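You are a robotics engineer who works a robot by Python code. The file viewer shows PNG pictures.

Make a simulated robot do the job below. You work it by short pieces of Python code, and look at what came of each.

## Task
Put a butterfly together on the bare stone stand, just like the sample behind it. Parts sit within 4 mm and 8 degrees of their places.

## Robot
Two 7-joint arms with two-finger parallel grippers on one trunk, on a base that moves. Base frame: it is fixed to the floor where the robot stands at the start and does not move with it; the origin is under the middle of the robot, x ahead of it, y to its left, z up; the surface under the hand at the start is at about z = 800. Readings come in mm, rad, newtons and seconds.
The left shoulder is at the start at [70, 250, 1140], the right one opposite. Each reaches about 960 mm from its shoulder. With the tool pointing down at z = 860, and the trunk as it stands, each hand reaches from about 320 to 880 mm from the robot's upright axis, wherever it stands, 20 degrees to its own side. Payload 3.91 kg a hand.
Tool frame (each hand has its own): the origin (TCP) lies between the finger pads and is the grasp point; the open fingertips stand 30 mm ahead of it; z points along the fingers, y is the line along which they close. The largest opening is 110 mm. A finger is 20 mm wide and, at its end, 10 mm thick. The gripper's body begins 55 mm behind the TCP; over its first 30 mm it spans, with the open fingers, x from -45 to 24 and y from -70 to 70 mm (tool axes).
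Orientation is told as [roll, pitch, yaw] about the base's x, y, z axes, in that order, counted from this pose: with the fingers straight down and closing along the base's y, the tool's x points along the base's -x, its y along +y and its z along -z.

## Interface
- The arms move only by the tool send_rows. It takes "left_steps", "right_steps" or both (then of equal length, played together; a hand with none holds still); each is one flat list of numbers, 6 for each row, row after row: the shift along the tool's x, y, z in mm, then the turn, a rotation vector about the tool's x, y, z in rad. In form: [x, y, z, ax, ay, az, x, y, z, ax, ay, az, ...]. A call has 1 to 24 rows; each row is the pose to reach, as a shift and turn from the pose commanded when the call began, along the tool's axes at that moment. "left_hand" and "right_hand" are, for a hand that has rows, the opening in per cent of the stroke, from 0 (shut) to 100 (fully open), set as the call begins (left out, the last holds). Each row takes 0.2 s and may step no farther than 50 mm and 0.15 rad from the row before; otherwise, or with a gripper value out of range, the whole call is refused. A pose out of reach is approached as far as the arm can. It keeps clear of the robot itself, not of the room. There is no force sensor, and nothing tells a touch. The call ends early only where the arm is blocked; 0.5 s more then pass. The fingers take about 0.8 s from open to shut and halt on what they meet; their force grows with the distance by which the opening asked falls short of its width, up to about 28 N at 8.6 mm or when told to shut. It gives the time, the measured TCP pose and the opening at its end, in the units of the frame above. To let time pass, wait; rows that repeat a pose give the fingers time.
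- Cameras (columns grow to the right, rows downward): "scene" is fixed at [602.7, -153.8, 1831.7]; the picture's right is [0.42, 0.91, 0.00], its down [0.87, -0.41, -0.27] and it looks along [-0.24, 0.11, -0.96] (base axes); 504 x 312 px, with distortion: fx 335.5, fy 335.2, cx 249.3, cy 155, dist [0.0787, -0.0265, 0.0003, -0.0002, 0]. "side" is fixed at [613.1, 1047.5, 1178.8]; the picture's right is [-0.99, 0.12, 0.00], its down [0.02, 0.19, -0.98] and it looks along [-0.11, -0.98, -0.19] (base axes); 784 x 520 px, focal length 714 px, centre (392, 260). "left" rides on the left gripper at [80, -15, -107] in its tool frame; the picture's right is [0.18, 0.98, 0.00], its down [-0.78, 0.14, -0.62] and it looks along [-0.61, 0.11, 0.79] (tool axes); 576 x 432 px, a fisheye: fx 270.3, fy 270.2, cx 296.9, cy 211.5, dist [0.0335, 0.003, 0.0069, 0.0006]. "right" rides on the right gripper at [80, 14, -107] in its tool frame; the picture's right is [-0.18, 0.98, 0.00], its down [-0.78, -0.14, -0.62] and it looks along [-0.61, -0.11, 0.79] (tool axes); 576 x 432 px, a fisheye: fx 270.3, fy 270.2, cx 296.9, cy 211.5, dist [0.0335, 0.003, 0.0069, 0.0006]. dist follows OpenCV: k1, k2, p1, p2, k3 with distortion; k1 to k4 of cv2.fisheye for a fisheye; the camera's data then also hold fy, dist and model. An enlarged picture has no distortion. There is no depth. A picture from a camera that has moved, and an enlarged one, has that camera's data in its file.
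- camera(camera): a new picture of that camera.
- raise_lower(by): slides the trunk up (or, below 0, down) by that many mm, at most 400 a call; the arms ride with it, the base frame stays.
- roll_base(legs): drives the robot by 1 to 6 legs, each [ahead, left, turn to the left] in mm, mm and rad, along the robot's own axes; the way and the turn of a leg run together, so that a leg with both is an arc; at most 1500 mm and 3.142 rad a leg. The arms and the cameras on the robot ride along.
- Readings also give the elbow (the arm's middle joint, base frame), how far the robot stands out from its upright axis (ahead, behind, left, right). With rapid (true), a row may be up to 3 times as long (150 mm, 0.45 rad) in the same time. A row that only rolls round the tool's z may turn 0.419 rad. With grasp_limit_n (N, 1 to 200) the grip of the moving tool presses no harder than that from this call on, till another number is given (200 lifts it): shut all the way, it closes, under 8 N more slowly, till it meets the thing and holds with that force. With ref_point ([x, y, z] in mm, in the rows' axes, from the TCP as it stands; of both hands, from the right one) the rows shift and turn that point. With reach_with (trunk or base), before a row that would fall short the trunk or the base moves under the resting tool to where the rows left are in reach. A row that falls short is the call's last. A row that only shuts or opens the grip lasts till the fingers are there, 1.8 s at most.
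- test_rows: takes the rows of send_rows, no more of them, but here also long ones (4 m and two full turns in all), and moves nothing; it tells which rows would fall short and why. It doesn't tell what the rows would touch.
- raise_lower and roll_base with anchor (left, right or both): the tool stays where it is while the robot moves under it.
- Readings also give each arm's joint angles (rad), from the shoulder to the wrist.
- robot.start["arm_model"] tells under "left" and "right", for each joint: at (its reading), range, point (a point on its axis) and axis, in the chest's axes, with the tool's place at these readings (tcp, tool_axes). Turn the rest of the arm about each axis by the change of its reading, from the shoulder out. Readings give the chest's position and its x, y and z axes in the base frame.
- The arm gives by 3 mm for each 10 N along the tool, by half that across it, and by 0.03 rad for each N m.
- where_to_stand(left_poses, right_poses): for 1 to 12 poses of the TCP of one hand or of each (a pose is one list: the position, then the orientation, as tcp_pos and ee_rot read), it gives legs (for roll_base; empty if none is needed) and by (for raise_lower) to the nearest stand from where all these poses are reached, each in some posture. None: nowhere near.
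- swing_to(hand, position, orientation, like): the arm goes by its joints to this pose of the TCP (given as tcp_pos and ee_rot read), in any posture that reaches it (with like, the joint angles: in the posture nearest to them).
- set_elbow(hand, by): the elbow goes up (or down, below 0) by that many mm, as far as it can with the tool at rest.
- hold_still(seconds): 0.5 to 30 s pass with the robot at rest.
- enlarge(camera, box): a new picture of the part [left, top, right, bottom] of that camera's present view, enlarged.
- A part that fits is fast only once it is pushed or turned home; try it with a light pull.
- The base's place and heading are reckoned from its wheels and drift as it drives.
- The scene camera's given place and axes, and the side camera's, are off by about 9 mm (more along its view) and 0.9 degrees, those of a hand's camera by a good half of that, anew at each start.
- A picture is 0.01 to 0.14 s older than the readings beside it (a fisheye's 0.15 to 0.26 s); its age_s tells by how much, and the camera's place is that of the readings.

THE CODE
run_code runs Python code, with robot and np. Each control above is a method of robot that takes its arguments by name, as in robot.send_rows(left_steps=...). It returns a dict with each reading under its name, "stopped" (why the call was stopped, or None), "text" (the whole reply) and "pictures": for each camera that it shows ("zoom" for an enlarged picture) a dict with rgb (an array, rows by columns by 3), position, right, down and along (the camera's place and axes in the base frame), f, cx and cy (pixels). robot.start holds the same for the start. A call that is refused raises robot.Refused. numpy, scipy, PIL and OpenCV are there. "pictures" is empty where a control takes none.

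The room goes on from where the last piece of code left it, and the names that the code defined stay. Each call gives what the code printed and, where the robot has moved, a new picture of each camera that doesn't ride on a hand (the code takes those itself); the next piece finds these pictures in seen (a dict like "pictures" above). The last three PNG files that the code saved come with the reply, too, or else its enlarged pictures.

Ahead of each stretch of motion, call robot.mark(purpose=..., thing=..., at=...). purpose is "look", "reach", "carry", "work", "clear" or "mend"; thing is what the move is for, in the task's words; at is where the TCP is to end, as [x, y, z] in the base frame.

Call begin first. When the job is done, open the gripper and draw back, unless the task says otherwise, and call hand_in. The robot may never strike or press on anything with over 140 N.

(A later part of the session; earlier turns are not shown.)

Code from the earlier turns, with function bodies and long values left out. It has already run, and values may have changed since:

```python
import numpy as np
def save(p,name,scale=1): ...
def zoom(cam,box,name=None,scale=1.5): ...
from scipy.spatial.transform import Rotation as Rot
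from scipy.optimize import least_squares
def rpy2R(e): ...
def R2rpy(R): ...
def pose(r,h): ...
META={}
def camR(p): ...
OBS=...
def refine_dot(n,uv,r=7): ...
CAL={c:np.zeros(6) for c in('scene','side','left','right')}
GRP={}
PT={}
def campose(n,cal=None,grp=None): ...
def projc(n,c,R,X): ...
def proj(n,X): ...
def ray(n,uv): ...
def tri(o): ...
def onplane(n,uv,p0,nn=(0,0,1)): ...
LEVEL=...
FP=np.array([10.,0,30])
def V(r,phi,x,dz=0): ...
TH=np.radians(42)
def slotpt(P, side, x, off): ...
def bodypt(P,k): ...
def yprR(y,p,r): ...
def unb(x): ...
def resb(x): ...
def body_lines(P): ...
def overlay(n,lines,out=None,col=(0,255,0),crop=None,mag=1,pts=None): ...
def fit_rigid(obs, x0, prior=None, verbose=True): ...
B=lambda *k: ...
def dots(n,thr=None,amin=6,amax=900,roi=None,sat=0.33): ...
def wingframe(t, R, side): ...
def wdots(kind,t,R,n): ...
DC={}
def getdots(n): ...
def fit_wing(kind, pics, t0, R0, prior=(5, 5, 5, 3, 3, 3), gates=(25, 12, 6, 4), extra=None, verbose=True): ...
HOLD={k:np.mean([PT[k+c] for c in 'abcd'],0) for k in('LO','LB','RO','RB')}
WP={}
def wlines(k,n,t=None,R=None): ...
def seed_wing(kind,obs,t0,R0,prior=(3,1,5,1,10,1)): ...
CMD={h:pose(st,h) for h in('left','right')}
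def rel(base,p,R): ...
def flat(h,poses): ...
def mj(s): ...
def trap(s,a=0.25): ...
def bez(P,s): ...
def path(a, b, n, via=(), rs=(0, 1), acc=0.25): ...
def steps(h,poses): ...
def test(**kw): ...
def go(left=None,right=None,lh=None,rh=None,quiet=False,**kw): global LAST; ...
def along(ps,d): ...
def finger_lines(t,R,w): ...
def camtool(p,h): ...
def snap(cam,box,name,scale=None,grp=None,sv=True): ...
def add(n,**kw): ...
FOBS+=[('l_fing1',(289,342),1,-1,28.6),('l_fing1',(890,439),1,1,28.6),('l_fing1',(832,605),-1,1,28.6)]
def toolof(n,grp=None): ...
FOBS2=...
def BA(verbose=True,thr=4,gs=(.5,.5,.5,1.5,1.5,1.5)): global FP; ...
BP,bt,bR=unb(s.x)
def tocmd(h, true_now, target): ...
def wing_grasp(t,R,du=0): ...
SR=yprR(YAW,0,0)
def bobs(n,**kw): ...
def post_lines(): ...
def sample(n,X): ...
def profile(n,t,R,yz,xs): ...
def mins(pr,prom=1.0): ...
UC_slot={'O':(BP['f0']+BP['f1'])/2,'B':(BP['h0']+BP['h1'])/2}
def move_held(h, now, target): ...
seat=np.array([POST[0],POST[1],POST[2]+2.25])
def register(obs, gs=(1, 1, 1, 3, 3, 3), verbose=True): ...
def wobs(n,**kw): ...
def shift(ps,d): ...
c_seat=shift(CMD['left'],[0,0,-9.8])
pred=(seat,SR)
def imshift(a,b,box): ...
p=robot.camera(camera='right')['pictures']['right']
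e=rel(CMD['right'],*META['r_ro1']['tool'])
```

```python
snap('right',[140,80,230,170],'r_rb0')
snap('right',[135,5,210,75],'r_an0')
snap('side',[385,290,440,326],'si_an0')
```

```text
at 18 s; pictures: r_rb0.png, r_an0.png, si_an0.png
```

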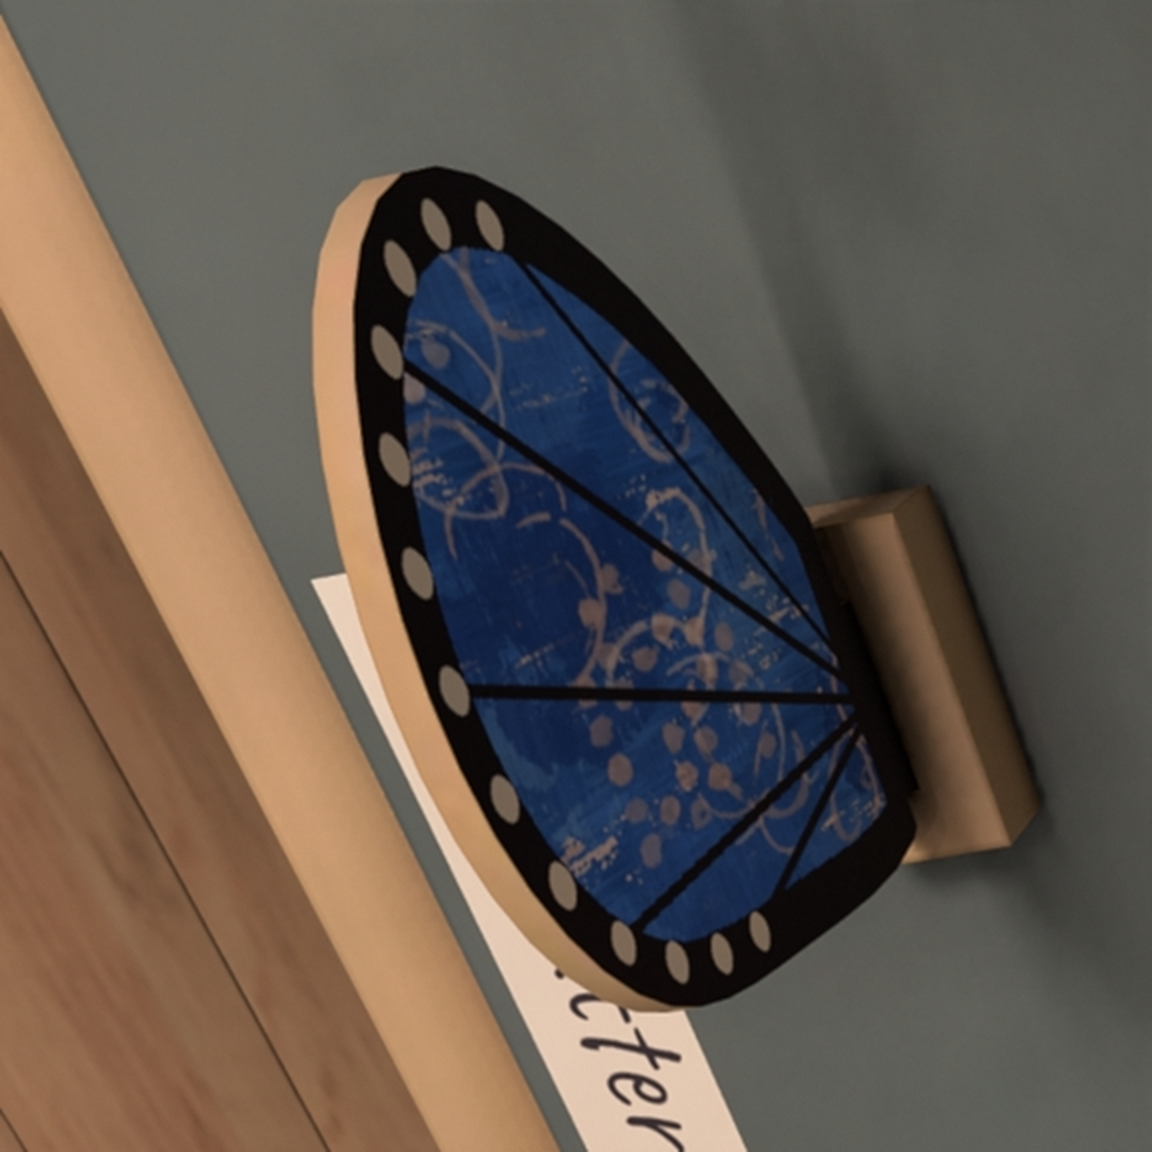

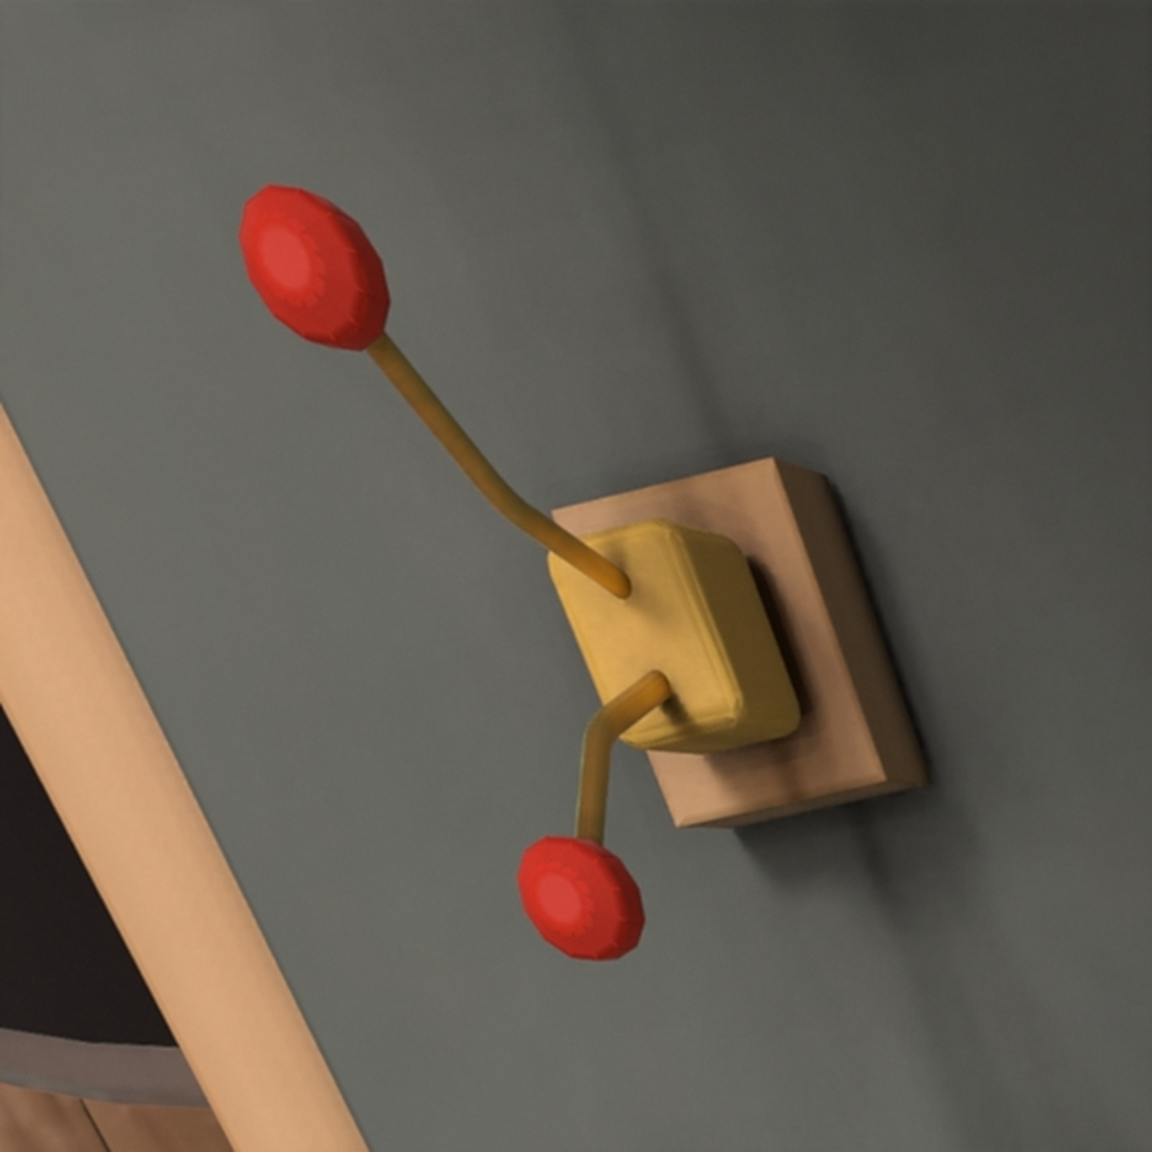

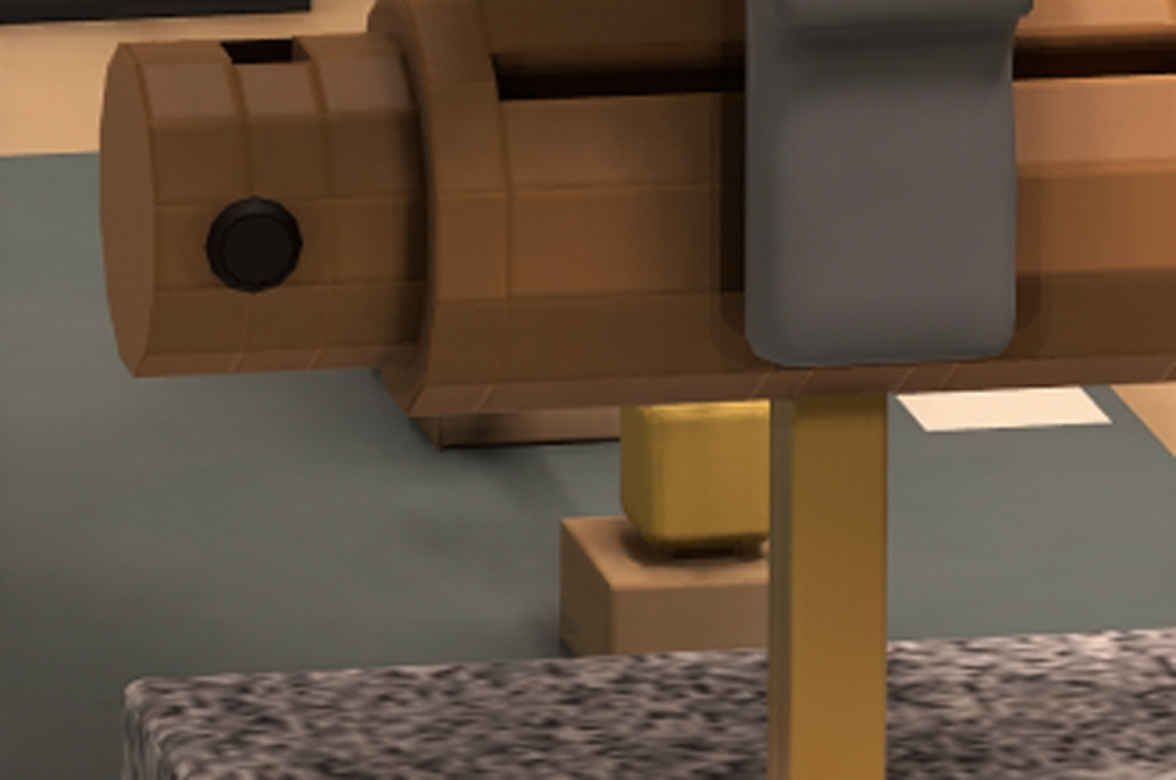

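```python
add('r_ro1',ROb=(604,386),ROc=(709,371),RBc=(189,434),RBd=(251,620))
add('r_rb0',RBc=(892,513),RBd=(1009,846),lab2=(311,579))
add('r_an0',ballL=(315,268),ballR=(581,898),ANb=(551,510),ANc=(773,457),ANd=(885,780),ANa=(677,826))
add('si_an0',ANd=(560,519),ANc=(611,587),lab1=(925,431),lab2=(1112,422))
FOBS+=[('r_ro1',(497,759),1,-1,15.15),('r_ro1',(541,908),-1,-1,15.15),('r_ro1',(792,713),1,1,15.15)]
def pxmm(n,X):
    a=proj(n,np.array([X,X+[1,0,0],X+[0,1,0],X+[0,0,1]])); return np.linalg.svd((a[1:]-a[0]))[1][0]
def BA(verbose=True,thr=0.6,gs=(1,1,1,2,2,2)):
    global FP
    cams=list(CAL); names=[k for k in OBS if len(OBS[k])>1]; idx={k:i for i,k in enumerate(names)}
    pics={}; P0={k:tri(OBS[k]) for k in names}
    for k in names:
        for n,uv in OBS[k].items(): pics.setdefault(n,[]).append((idx[k],uv,np.hypot(1.0,0.15*pxmm(n,P0[k]))))
    grps=sorted({META[n]['grp'] for n in pics if META[n]['grp']})
    x0=np.concatenate([np.concatenate([CAL[c] for c in cams]),np.concatenate([GRP.get(g,np.zeros(6)) for g in grps]),FP,np.concatenate([P0[k] for k in names])])
    pri={'scene':[6,6,9,9,9,9],'side':[6,6,9,9,9,9],'left':[3,3,4,5,5,5],'right':[3,3,4,5,5,5]}
    def un(x):
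        cal={c:x[6*i:6*i+6] for i,c in enumerate(cams)}; o=24
        grp={g:x[o+6*i:o+6*i+6] for i,g in enumerate(grps)}; o+=6*len(grps)
        return cal,grp,x[o:o+3],x[o+3:].reshape(-1,3)
    pa={n:(np.array([a[0] for a in l]),np.array([a[1] for a in l],float),np.array([a[2] for a in l])[:,None]) for n,l in pics.items()}
    def res(x):
        cal,grp,fp,P=un(x); r=[]
        for n,(ii,uv,sg) in pa.items():
            c,R=campose(n,cal,grp); r.append(((projc(n,c,R,P[ii])-uv)/sg).ravel())
        for n,uv,sx,sy,hw in FOBS:
            c,R=campose(n,cal,{}); t,T=META[n]['tool']
            r.append((projc(n,c,R,t+T@np.array([sx*fp[0],sy*(hw+fp[1]),fp[2]]))[0]-uv)/3)
        for n,uv,sx,sy,hw,tn in FOBS2:
            c,R=campose(n,cal,grp); t,T=toolof(tn,grp)
            r.append((projc(n,c,R,t+T@np.array([sx*fp[0],sy*(hw+fp[1]),fp[2]]))[0]-uv)/2)
        r.append((fp-[10,0,30])/np.array([.5,.5,.7]))
        for c in cams: r.append(cal[c]/np.array(pri[c]))
        for g in grps: r.append(grp[g]/np.array(gs))
        for L in LEVEL:
            z=np.array([P[idx[k],2] for k in L if k in idx]); r.append((z-z.mean())/0.2)
        return np.concatenate(r)
    s=least_squares(res,x0,loss='soft_l1',f_scale=1.5,x_scale='jac',max_nfev=40,ftol=1e-5)
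    cal,grp,fp,P=un(s.x); CAL.update({k:v.copy() for k,v in cal.items()}); GRP.update({k:v.copy() for k,v in grp.items()}); FP=fp.copy()
    for k in names: PT[k]=P[idx[k]].copy()
    if verbose:
        print('cost',s.cost,len(s.fun),len(s.x))
        for c in cams: print(c,CAL[c])
        for g in grps: print(g,GRP[g])
        print('finger',FP)
        for k in names:
            for n,uv in OBS[k].items():
                e=(proj(n,PT[k])[0]-uv)/pxmm(n,PT[k])
                if np.hypot(*e)>thr: print('  big(mm)',k,n,e)
    return s
LEVEL[0]+=['B4c']; LEVEL.append(['ANa','ANb','ANc','ANd']); LEVEL.append(['lab1','lab2'])
s=BA()
POST=PT['post'].copy(); print(POST,PT['lab1'],PT['matFL'],PT['ANa'])
DC['r_rb0']=np.array([(490,226),(436,224),(400,268),(387,351),(394,459),(417,574),(454,690),(505,799),(563,884),(623,942),(677,962),(722,954),(760,932)],float)
DC['l_h1c']=np.array([(469,621),(400,643),(338,671),(298,703),(295,736),(324,766),(378,795),(449,820),(541,840),(656,846),(765,821),(828,786),(868,752),(894,721),(908,693),(917,666)],float)
for k,pics in(('LO',['l_wings','r_lw','sc_lw','si_stand','l_h1c']),('LB',['l_wings','r_lw','si_stand']),('RO',['r_wings','r_f1','si_far','l_stand']),('RB',['r_wings','si_far','sc_rw','r_rb0'])):
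    H=np.mean([PT[k+c] for c in 'abcd'],0); dt=H-HOLD[k]; HOLD[k]=H
    WP[k]=fit_wing(k[1],pics,WP[k][0]+dt,WP[k][1],prior=(.5,.5,.5,.3,.5,.3),gates=(14,8,6))[:2]
    print('   rel. holder',WP[k][0]+WP[k][1]@[0,0,17]-H)
e=rel(CMD['right'],*toolof('r_ro1')); print(e[:3],np.degrees(e[3:]))
overlay('r_rb0',wlines('RB','r_rb0')); overlay('r_ro1',wlines('RO','r_ro1')+finger_lines(*toolof('r_ro1'),30.3))
```

```text
cost 106.1735528955977 618 294
scene [  1.25   3.5    4.27  -6.97  -0.84 -25.12]
side [ 7.69 -1.41 -2.7  -1.7  -4.56  0.7 ]
left [-6.83  5.83  3.2   3.35 -1.62  4.86]
right [ 2.73 -0.85  3.72 -0.46  1.18 -4.49]
left0 [ 0.24 -0.12  2.21 -1.24  0.68  1.39]
left_4970_-1166_10371 [-0.23 -0.44  0.12  0.3  -0.41 -0.16]
left_6654_1631_10236 [ 0.98 -0.13 -0.51  0.81 -1.68 -0.64]
right0 [-0.09  0.56 -0.52  0.11  0.31  3.14]
right_5168_-2852_10770 [-0.74  0.09 -0.37 -0.43 -0.04 -4.17]
finger [ 9.75  0.54 29.85]
  big(mm) B1b sc_stand [-0.47 -0.48]
  big(mm) B2c sc_stand [ 0.45 -0.54]
  big(mm) B3b sc_stand [0.26 1.01]
  big(mm) B3c sc_stand [-0.2  -0.67]
  big(mm) B4b si_stand [ 0.77 -0.09]
  big(mm) RBc sc_rw [-0.34  0.91]
  big(mm) RBd sc_rw [-0.03  1.13]
  big(mm) LH4 sc_body [-0.6  -0.11]
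  big(mm) sb1 sc_sample [0.93 0.23]
  big(mm) sb4 sc_sample [0.6  0.19]
[ 418.59 -136.85  880.17] [ 377.61 -334.29  807.77] [663.34 198.42 806.35] [ 401.44 -269.17  818.37]
O t [390.92  74.18 802.33] ypr [-86.41   3.63  -0.03] dx [ 0.17 -0.07  0.05  0.06 -0.04  0.13]
    l_wings 16 mean [-0.58 -1.42] rms 1.62
    r_lw 15 mean [ 0.4  -1.17] rms 1.7
    sc_lw 11 mean [-0.24  0.65] rms 0.83
    si_stand 11 mean [-1.36  0.01] rms 1.42
    l_h1c 16 mean [-0.28 -3.56] rms 3.89
   rel. holder [0.13 0.1  0.18]
B t [480.91  84.37 802.06] ypr [-86.59  -3.36   0.13] dx [-0.02 -0.02  0.04 -0.05  0.04  0.01]
    l_wings 11 mean [-0.08 -0.47] rms 1.21
    r_lw 10 mean [ 0.09 -0.  ] rms 0.99
    si_stand 7 mean [-1.92 -0.21] rms 1.99
   rel. holder [ 0.5   1.05 -0.14]
O t [ 506.52 -348.8   802.38] ypr [-86.43   3.82   0.04] dx [ 0.06 -0.05 -0.06  0.01  0.05  0.03]
    r_wings 14 mean [ 0.08 -0.07] rms 0.69
    r_f1 10 mean [0.1 0.3] rms 0.57
    si_far 6 mean [-0.03  0.92] rms 1.27
    l_stand 3 mean [-1.32 -1.19] rms 1.92
   rel. holder [-0.02  1.    0.25]
B t [ 416.79 -350.53  802.87] ypr [-86.69  -3.26   0.41] dx [ 0.06 -0.34  0.76  0.06  0.17 -0.27]
    r_wings 6 mean [-4.78 -0.48] rms 4.98
    si_far 7 mean [ 0.72 -2.1 ] rms 3.81
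    sc_rw 5 mean [-1.95 -1.95] rms 3.25
    r_rb0 11 mean [ 0.74 -0.56] rms 1.99
   rel. holder [0.22 0.63 0.63]
[ 1.1  -0.13 -0.24] [-0.13  0.    0.15]
at 18 s; pictures: ov_r_rb0.png, ov_r_ro1.png
```

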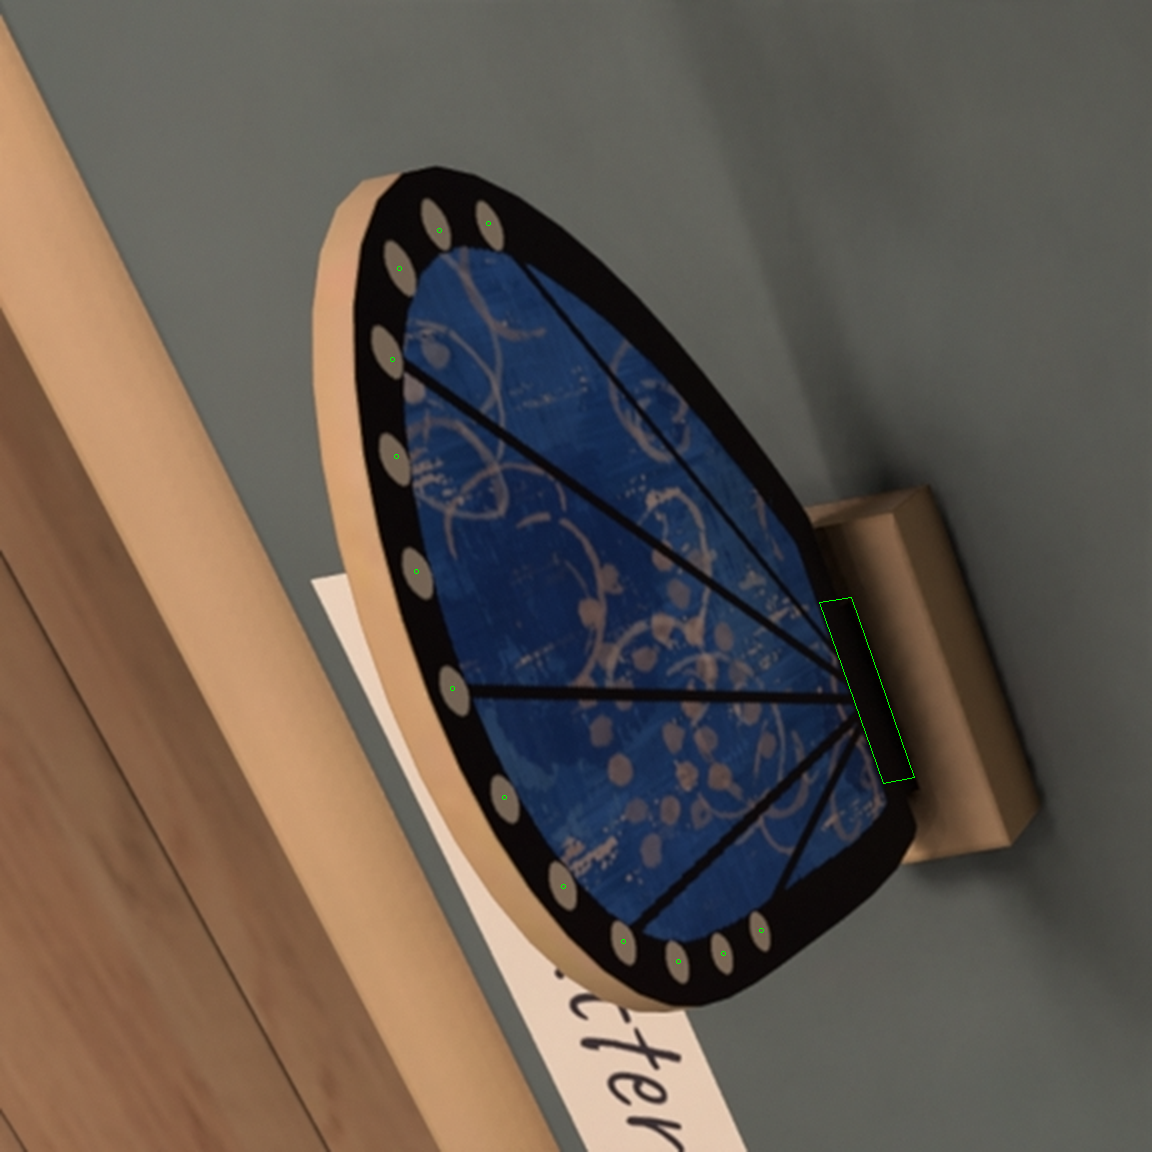

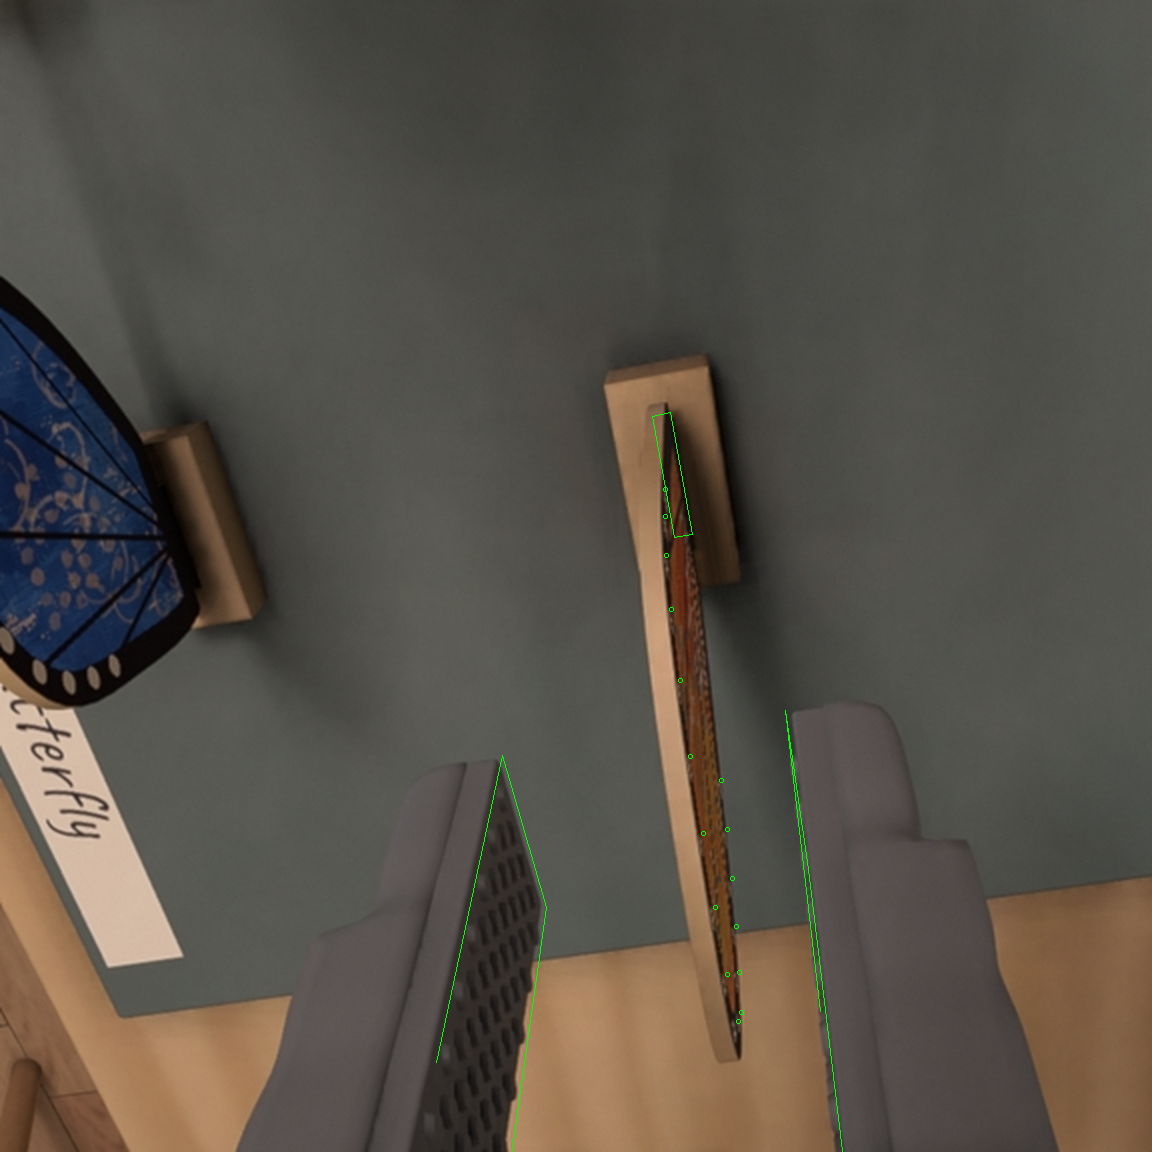

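```python
HT=1.45
hLO=along(wing_grasp(*WP['LO']),-80)
a=shift(c_seat,[0,0,-1.5])
P=[shift(c_seat,[0,0,-3]),a]+path(a,hLO,16,via=[a[0]+[0,0,110],[400,-60,1010],hLO[0]+[0,0,50]],rs=(0.15,0.97),acc=0.22)
print(steps('left',P)); print(np.array([p for p,R in P]).T)
robot.mark(purpose='clear',thing='butterfly body',at=[float(v) for v in hLO[0]])
r=go(left=P,lh=46)
gRO=wing_grasp(*WP['RO'])
tg=tocmd('right',toolof('r_ro1'),(gRO[0]-[0.25,0,0],gRO[1]))
robot.mark(purpose='reach',thing='right front (orange) wing',at=[float(v) for v in tg[0]])
r=go(right=path(CMD['right'],tg,6),rh=18)
snap('right',[190,50,370,240],'r_ro2')
overlay('r_ro2',wlines('RO','r_ro2')+finger_lines(*META['r_ro2']['tool'],r['right_gripper_width']))
snap('side',[365,265,475,338],'si_b1'); snap('scene',[200,160,260,215],'sc_b1')
for n in('si_b1','sc_b1'): overlay(n,[seat+l@SR.T for l in body_lines(BP)])
```

```text
(np.float64(22.45542730265245), 0.14669781199176665)
[[ 419.96  419.96  419.95  419.85  419.37  417.98  415.53  412.32  408.87  405.51  402.37  399.5   396.9   394.61  392.79  391.88  391.66  391.65]
 [-137.05 -137.05 -137.02 -136.62 -134.66 -128.53 -116.79  -99.91  -79.86  -58.36  -36.28  -14.01    8.19   29.99   49.57   60.71   63.75   63.95]
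 [ 901.53  903.03  906.22  915.78  931.6   952.22  971.11  985.45  994.87 1000.37 1002.94 1003.11 1001.    996.15  987.37  976.19  967.19  964.  ]]
left pos [391.3  63.2 964.5] rpy [  0.     3.44 -86.29] err(tool) [-0.69 -0.39 -0.54] [-0.02 -0.19 -0.12] w 50.2 q [ 1.56  0.49 -1.51  2.24  1.6  -1.68  0.24]
right pos [ 508.  -353.8  882.9] rpy [  0.06   3.67 -86.4 ] err(tool) [1.38 1.35 1.08] [-0.15 -0.15  0.12] w 19.9 q [ 1.29  1.19 -1.41  1.99 -1.66  1.48 -0.85]
at 23 s; pictures: scene, side, sc_b1.png, ov_si_b1.png, ov_sc_b1.png
```

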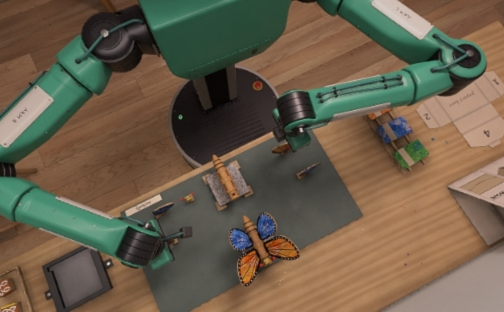

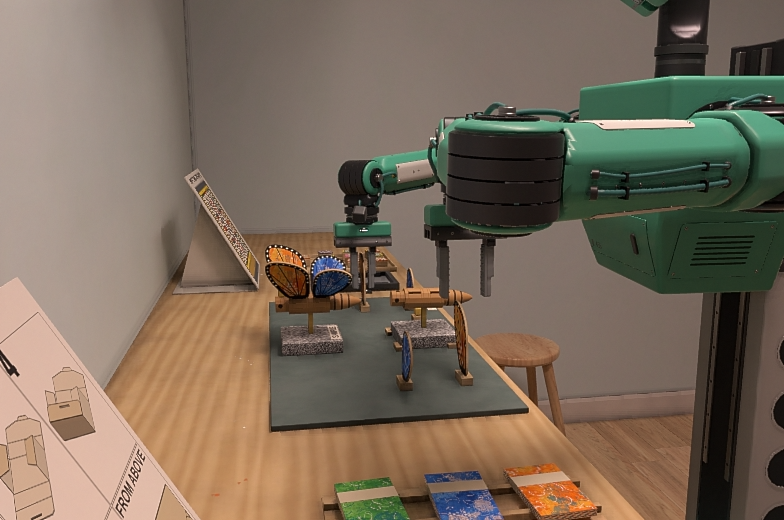

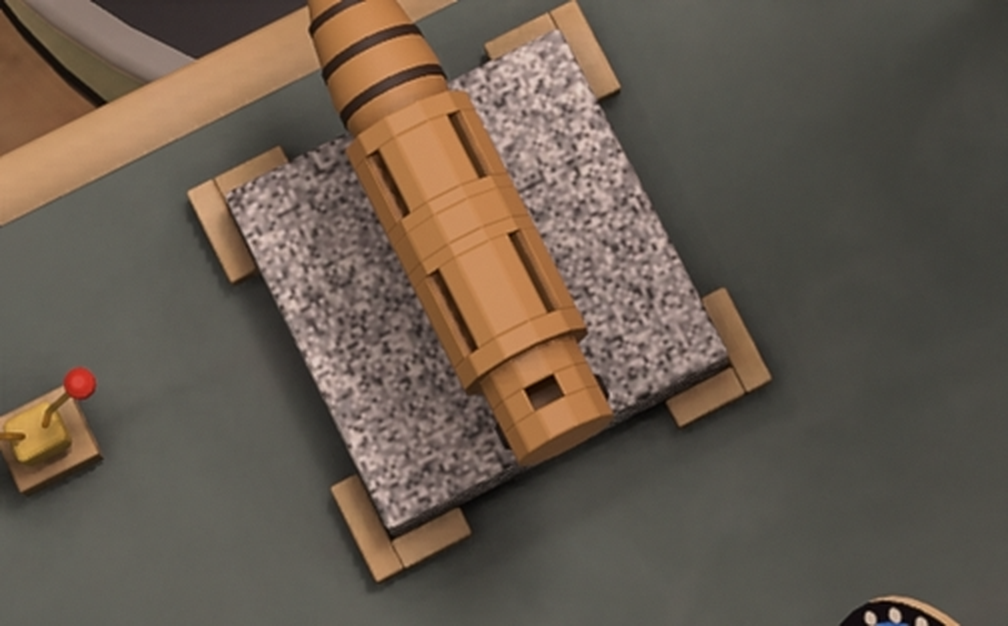

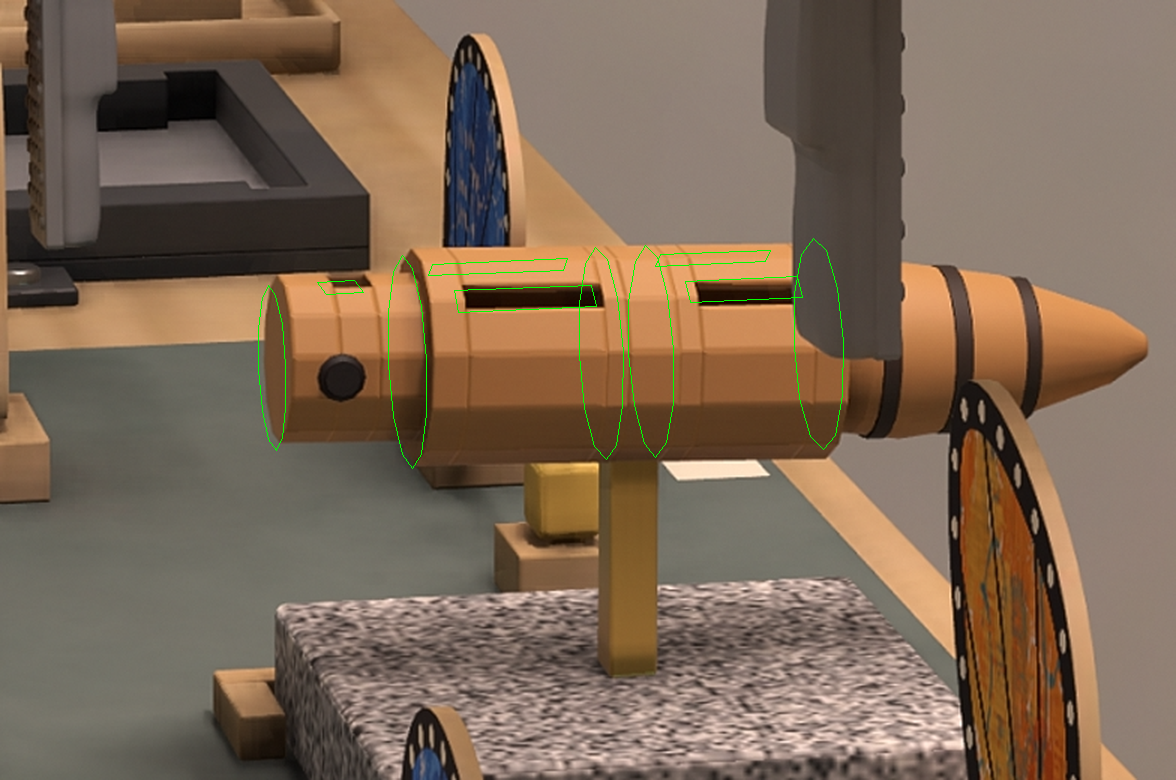

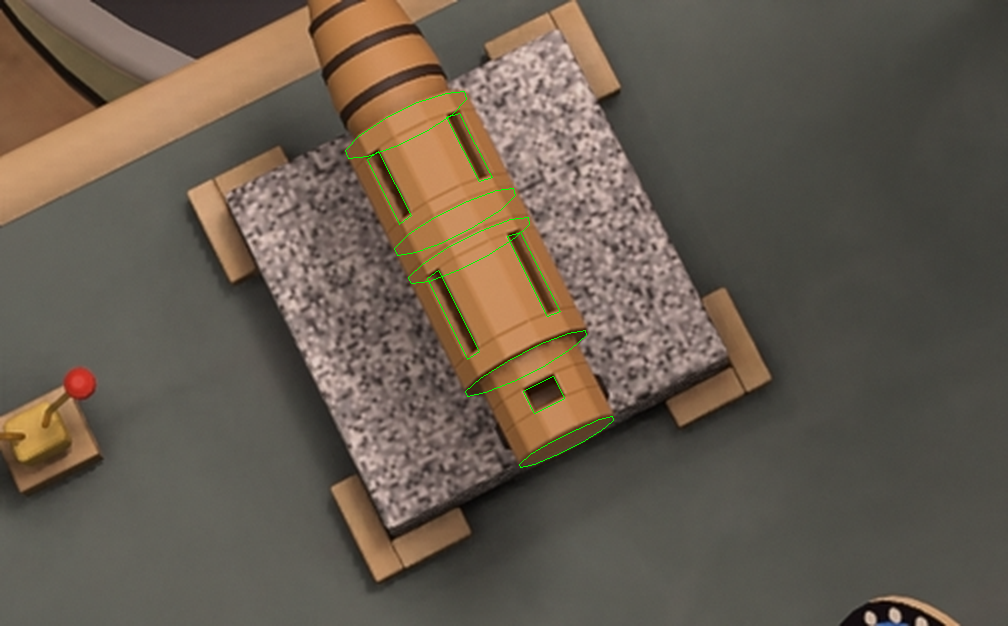

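View /workdir/runs/start0/ov_r_ro2.png

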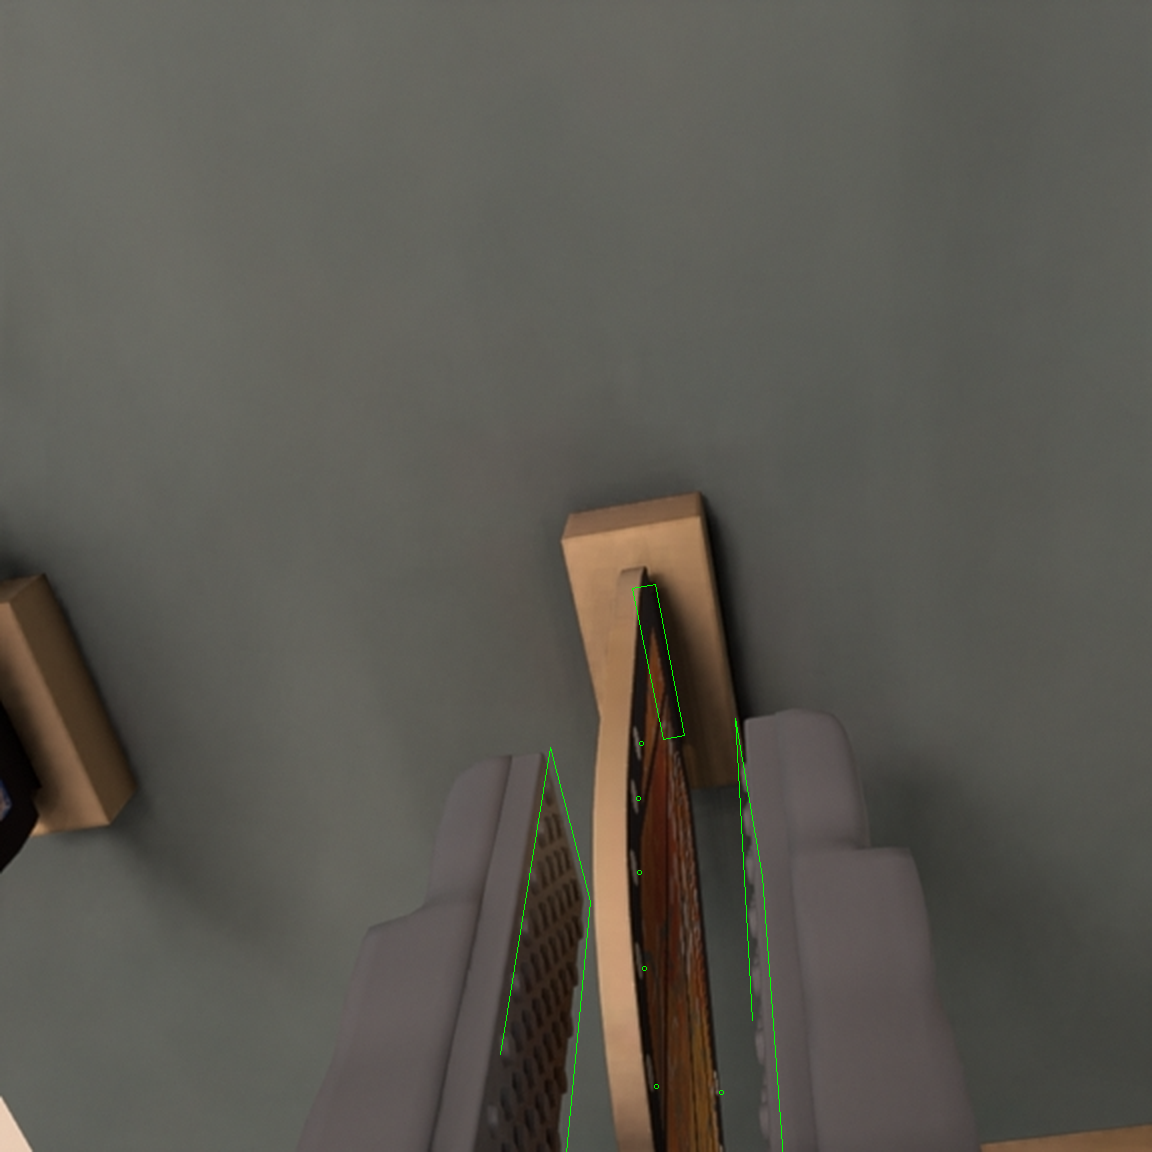

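```python
ob=bobs('sc_b1',AHL=(563,395),AHR=(533,409),ATR=(524,389),ATL=(553,375),LF2=(549,312),LF1=(560,307),LF3=(509,235),LF4=(519,230),RF2=(477,347),RF1=(467,354),RF3=(438,269),RF4=(427,276),LH2=(480,178),LH1=(489,173),LH3=(447,114),LH4=(457,109),RH2=(410,212),RH1=(400,219),RH3=(378,150),RH4=(367,156))
ob+=bobs('si_b1',LF2=(463,286),LF1=(467,309),LF3=(598,285),LF4=(603,306),LH2=(695,283),LH1=(699,305),T_xt1_75=(432,354),T_xt1_105=(432,408),T_xt1_165=(416,466),T_xt0_165=(831,458),H_xh_165=(277,443))
xb=fit_rigid(ob,[418,-137,882,3.5,0,0]); BD=(xb[:3],yprR(*xb[3:]))
def wing_seat(kind,side,BD):
    t,R=BD; return t+R@[UC_slot[kind],0,0],R@Rot.from_rotvec([-side*TH,0,0]).as_matrix()
def up(ps,d): return (ps[0]+ps[1][:,2]*d,ps[1])
r=go(right=[CMD['right']],rh=0)
snap('right',[230,100,370,240],'r_ro3')
tgt=up(wing_seat('O',-1,BD),22)
hv=move_held('right',WP['RO'],tgt)
a=CMD['right']
P=path(a,hv,18,via=[a[0]+[0,0,110],along(hv,-55)[0]],rs=(0.2,0.95),acc=0.22)
print(steps('right',P)); print(np.array([p+R@[0,0,77] for p,R in P]).T)
test(right=P)
```

```text
fit [ 417.65 -136.18  882.09    3.36   -1.54    1.36] res [[0.5, -1.0], [0.4, 0.4], [-1.5, -1.3], [-0.4, -2.7], [-2.5, 0.1], [-0.3, 0.8], [-2.8, -2.5], [0.5, -1.5], [0.9, -0.0], [-0.5, 1.2], [0.0, -2.0], [-0.3, -0.6], [-1.3, 0.1], [3.0, 1.3], [-0.6, 0.2], [2.7, 1.5], [0.7, 0.4], [-0.4, 1.9], [0.7, -1.9], [0.6, 0.7], [-0.9, 0.8], [-1.2, -1.0], [1.4, -0.2], [0.4, -0.1], [-1.5, 0.3], [-1.2, -0.6], [1.3, 0.0], [-0.1, 0.7], [-0.1, -0.3], [-3.6, -0.1], [2.9, 0.6]]
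right pos [ 507.6 -354.1  882.8] rpy [ -0.23   3.61 -86.57] err(tool) [1.1  0.93 1.16] [ 0.13 -0.21  0.29] w 2.4 q [ 1.29  1.19 -1.41  1.98 -1.66  1.48 -0.85]
(np.float64(16.180018783839333), 0.15287586933141697)
[[ 506.3   506.18  505.65  504.24  502.64  500.94  498.25  493.99  488.45  481.91  474.61  466.78  458.69  450.7   443.87  439.77  438.3   438.22]
 [-350.21 -350.01 -349.1  -346.36 -339.83 -329.14 -315.02 -298.8  -281.09 -262.42 -243.25 -223.95 -204.85 -186.31 -170.51 -160.25 -155.02 -153.59]
 [ 809.1   815.23  825.4   839.38  854.57  868.72  881.43  892.2   900.91  907.56  912.22  914.92  915.59  914.03  910.71  906.75  903.33  901.87]]
every row is in reach
at 24 s; pictures: scene, side, r_ro3.png
```

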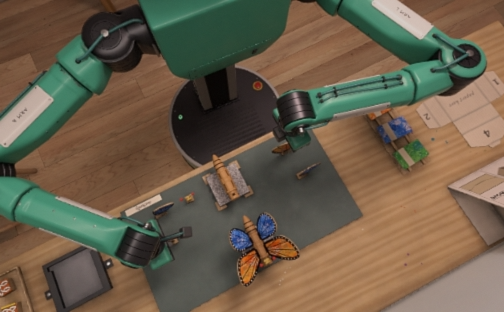

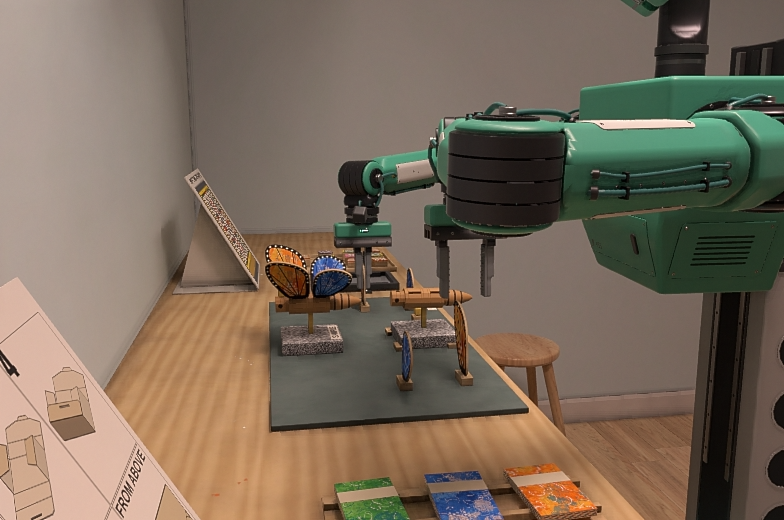

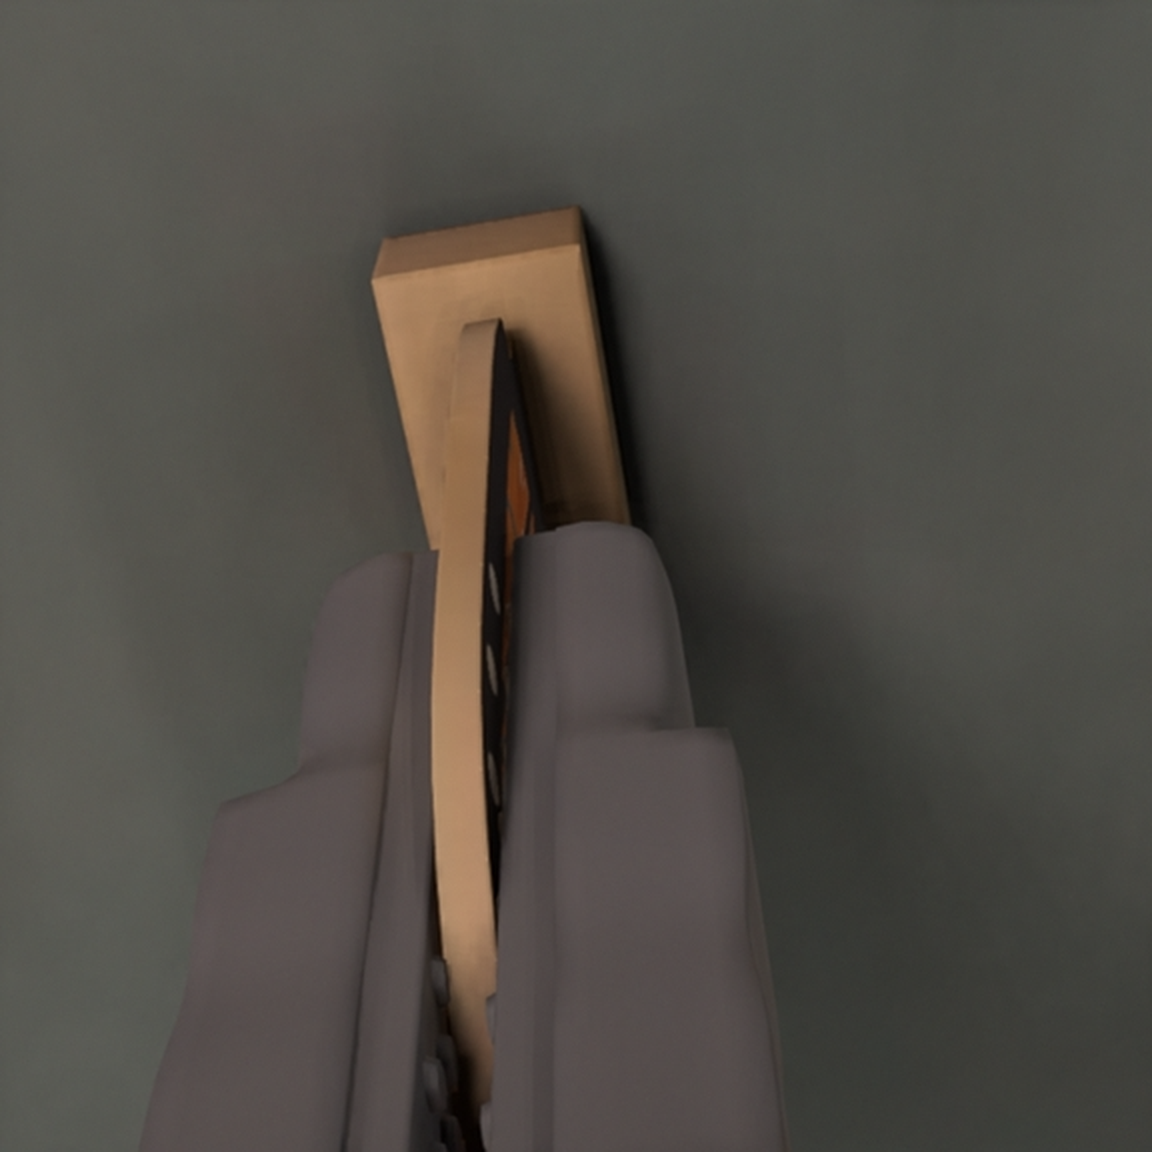

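```python
def path(a,b,n,via=(),rs=(0,1),acc=0.25,lead=None,tail=None):
    # lead / tail: straight first and last stretches (vectors)
    p0=a[0]+(lead if lead is not None else 0); p1=b[0]-(tail if tail is not None else 0)
    C=np.array([a[0]]+[bez([p0,*via,p1],s) for s in np.linspace(0,1,400)]+[b[0]]); L=np.r_[0,np.cumsum(np.linalg.norm(np.diff(C,axis=0),axis=1)+1e-9)]
    rv=Rot.from_matrix(a[1].T@b[1]).as_rotvec(); out=[]
    for i in range(1,n+1):
        t=i/n; s=float(trap(t,acc)); p=np.array([np.interp(s*L[-1],L,C[:,k]) for k in range(3)])
        u=float(trap(np.clip((t-rs[0])/(rs[1]-rs[0]),0,1),min(acc,0.18)))
        out.append((p,a[1]@Rot.from_rotvec(rv*u).as_matrix()))
    return out
def carry_path(h,hv,n=19,lift=95,back=50):
    a=CMD[h]
    return path(a,hv,n,via=[a[0]+[0,0,lift],along(hv,-back)[0]],rs=(0.19,0.96),acc=0.22,lead=np.array([0,0,20.]))
P=carry_path('right',hv)
print(steps('right',P)); print(np.array([p+R@[0,0,77] for p,R in P]).T)
WRO_cmd=(CMD['right'],WP['RO'])
robot.mark(purpose='carry',thing='right front (orange) wing to its slot',at=[float(v) for v in along(hv,22)[0]])
r=go(right=P)
snap('right',[225,70,375,220],'r_w1'); snap('side',[365,245,475,318],'si_w1'); snap('scene',[185,165,255,215],'sc_w1')
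```

```text
(np.float64(15.195131074027202), 0.14106795871320138)
[[ 506.3   506.3   506.3   506.07  505.09  503.41  500.83  496.91  491.95  486.16  479.68  472.64  465.18  457.49  449.91  443.62  439.8   438.33  438.22]
 [-350.22 -350.22 -350.22 -349.54 -344.64 -335.   -321.6  -306.27 -289.72 -272.4  -254.63 -236.64 -218.63 -200.78 -183.4  -169.07 -159.71 -154.89 -153.59]
 [ 808.88  814.33  823.42  836.13  850.71  863.97  875.46  885.09  893.06  899.58  904.78  908.7   911.28  912.33  911.5   909.18  906.01  903.14  901.87]]
right pos [ 439.2 -205.4  957.5] rpy [43.26 -1.89  3.67] err(tool) [0.56 0.39 0.98] [-0.04 -0.04 -0.32] w 2.4 q [ 1.18  1.25 -1.26  2.21 -1.19  1.02 -2.41]
at 28 s; pictures: scene, side, r_w1.png, si_w1.png, sc_w1.png
```

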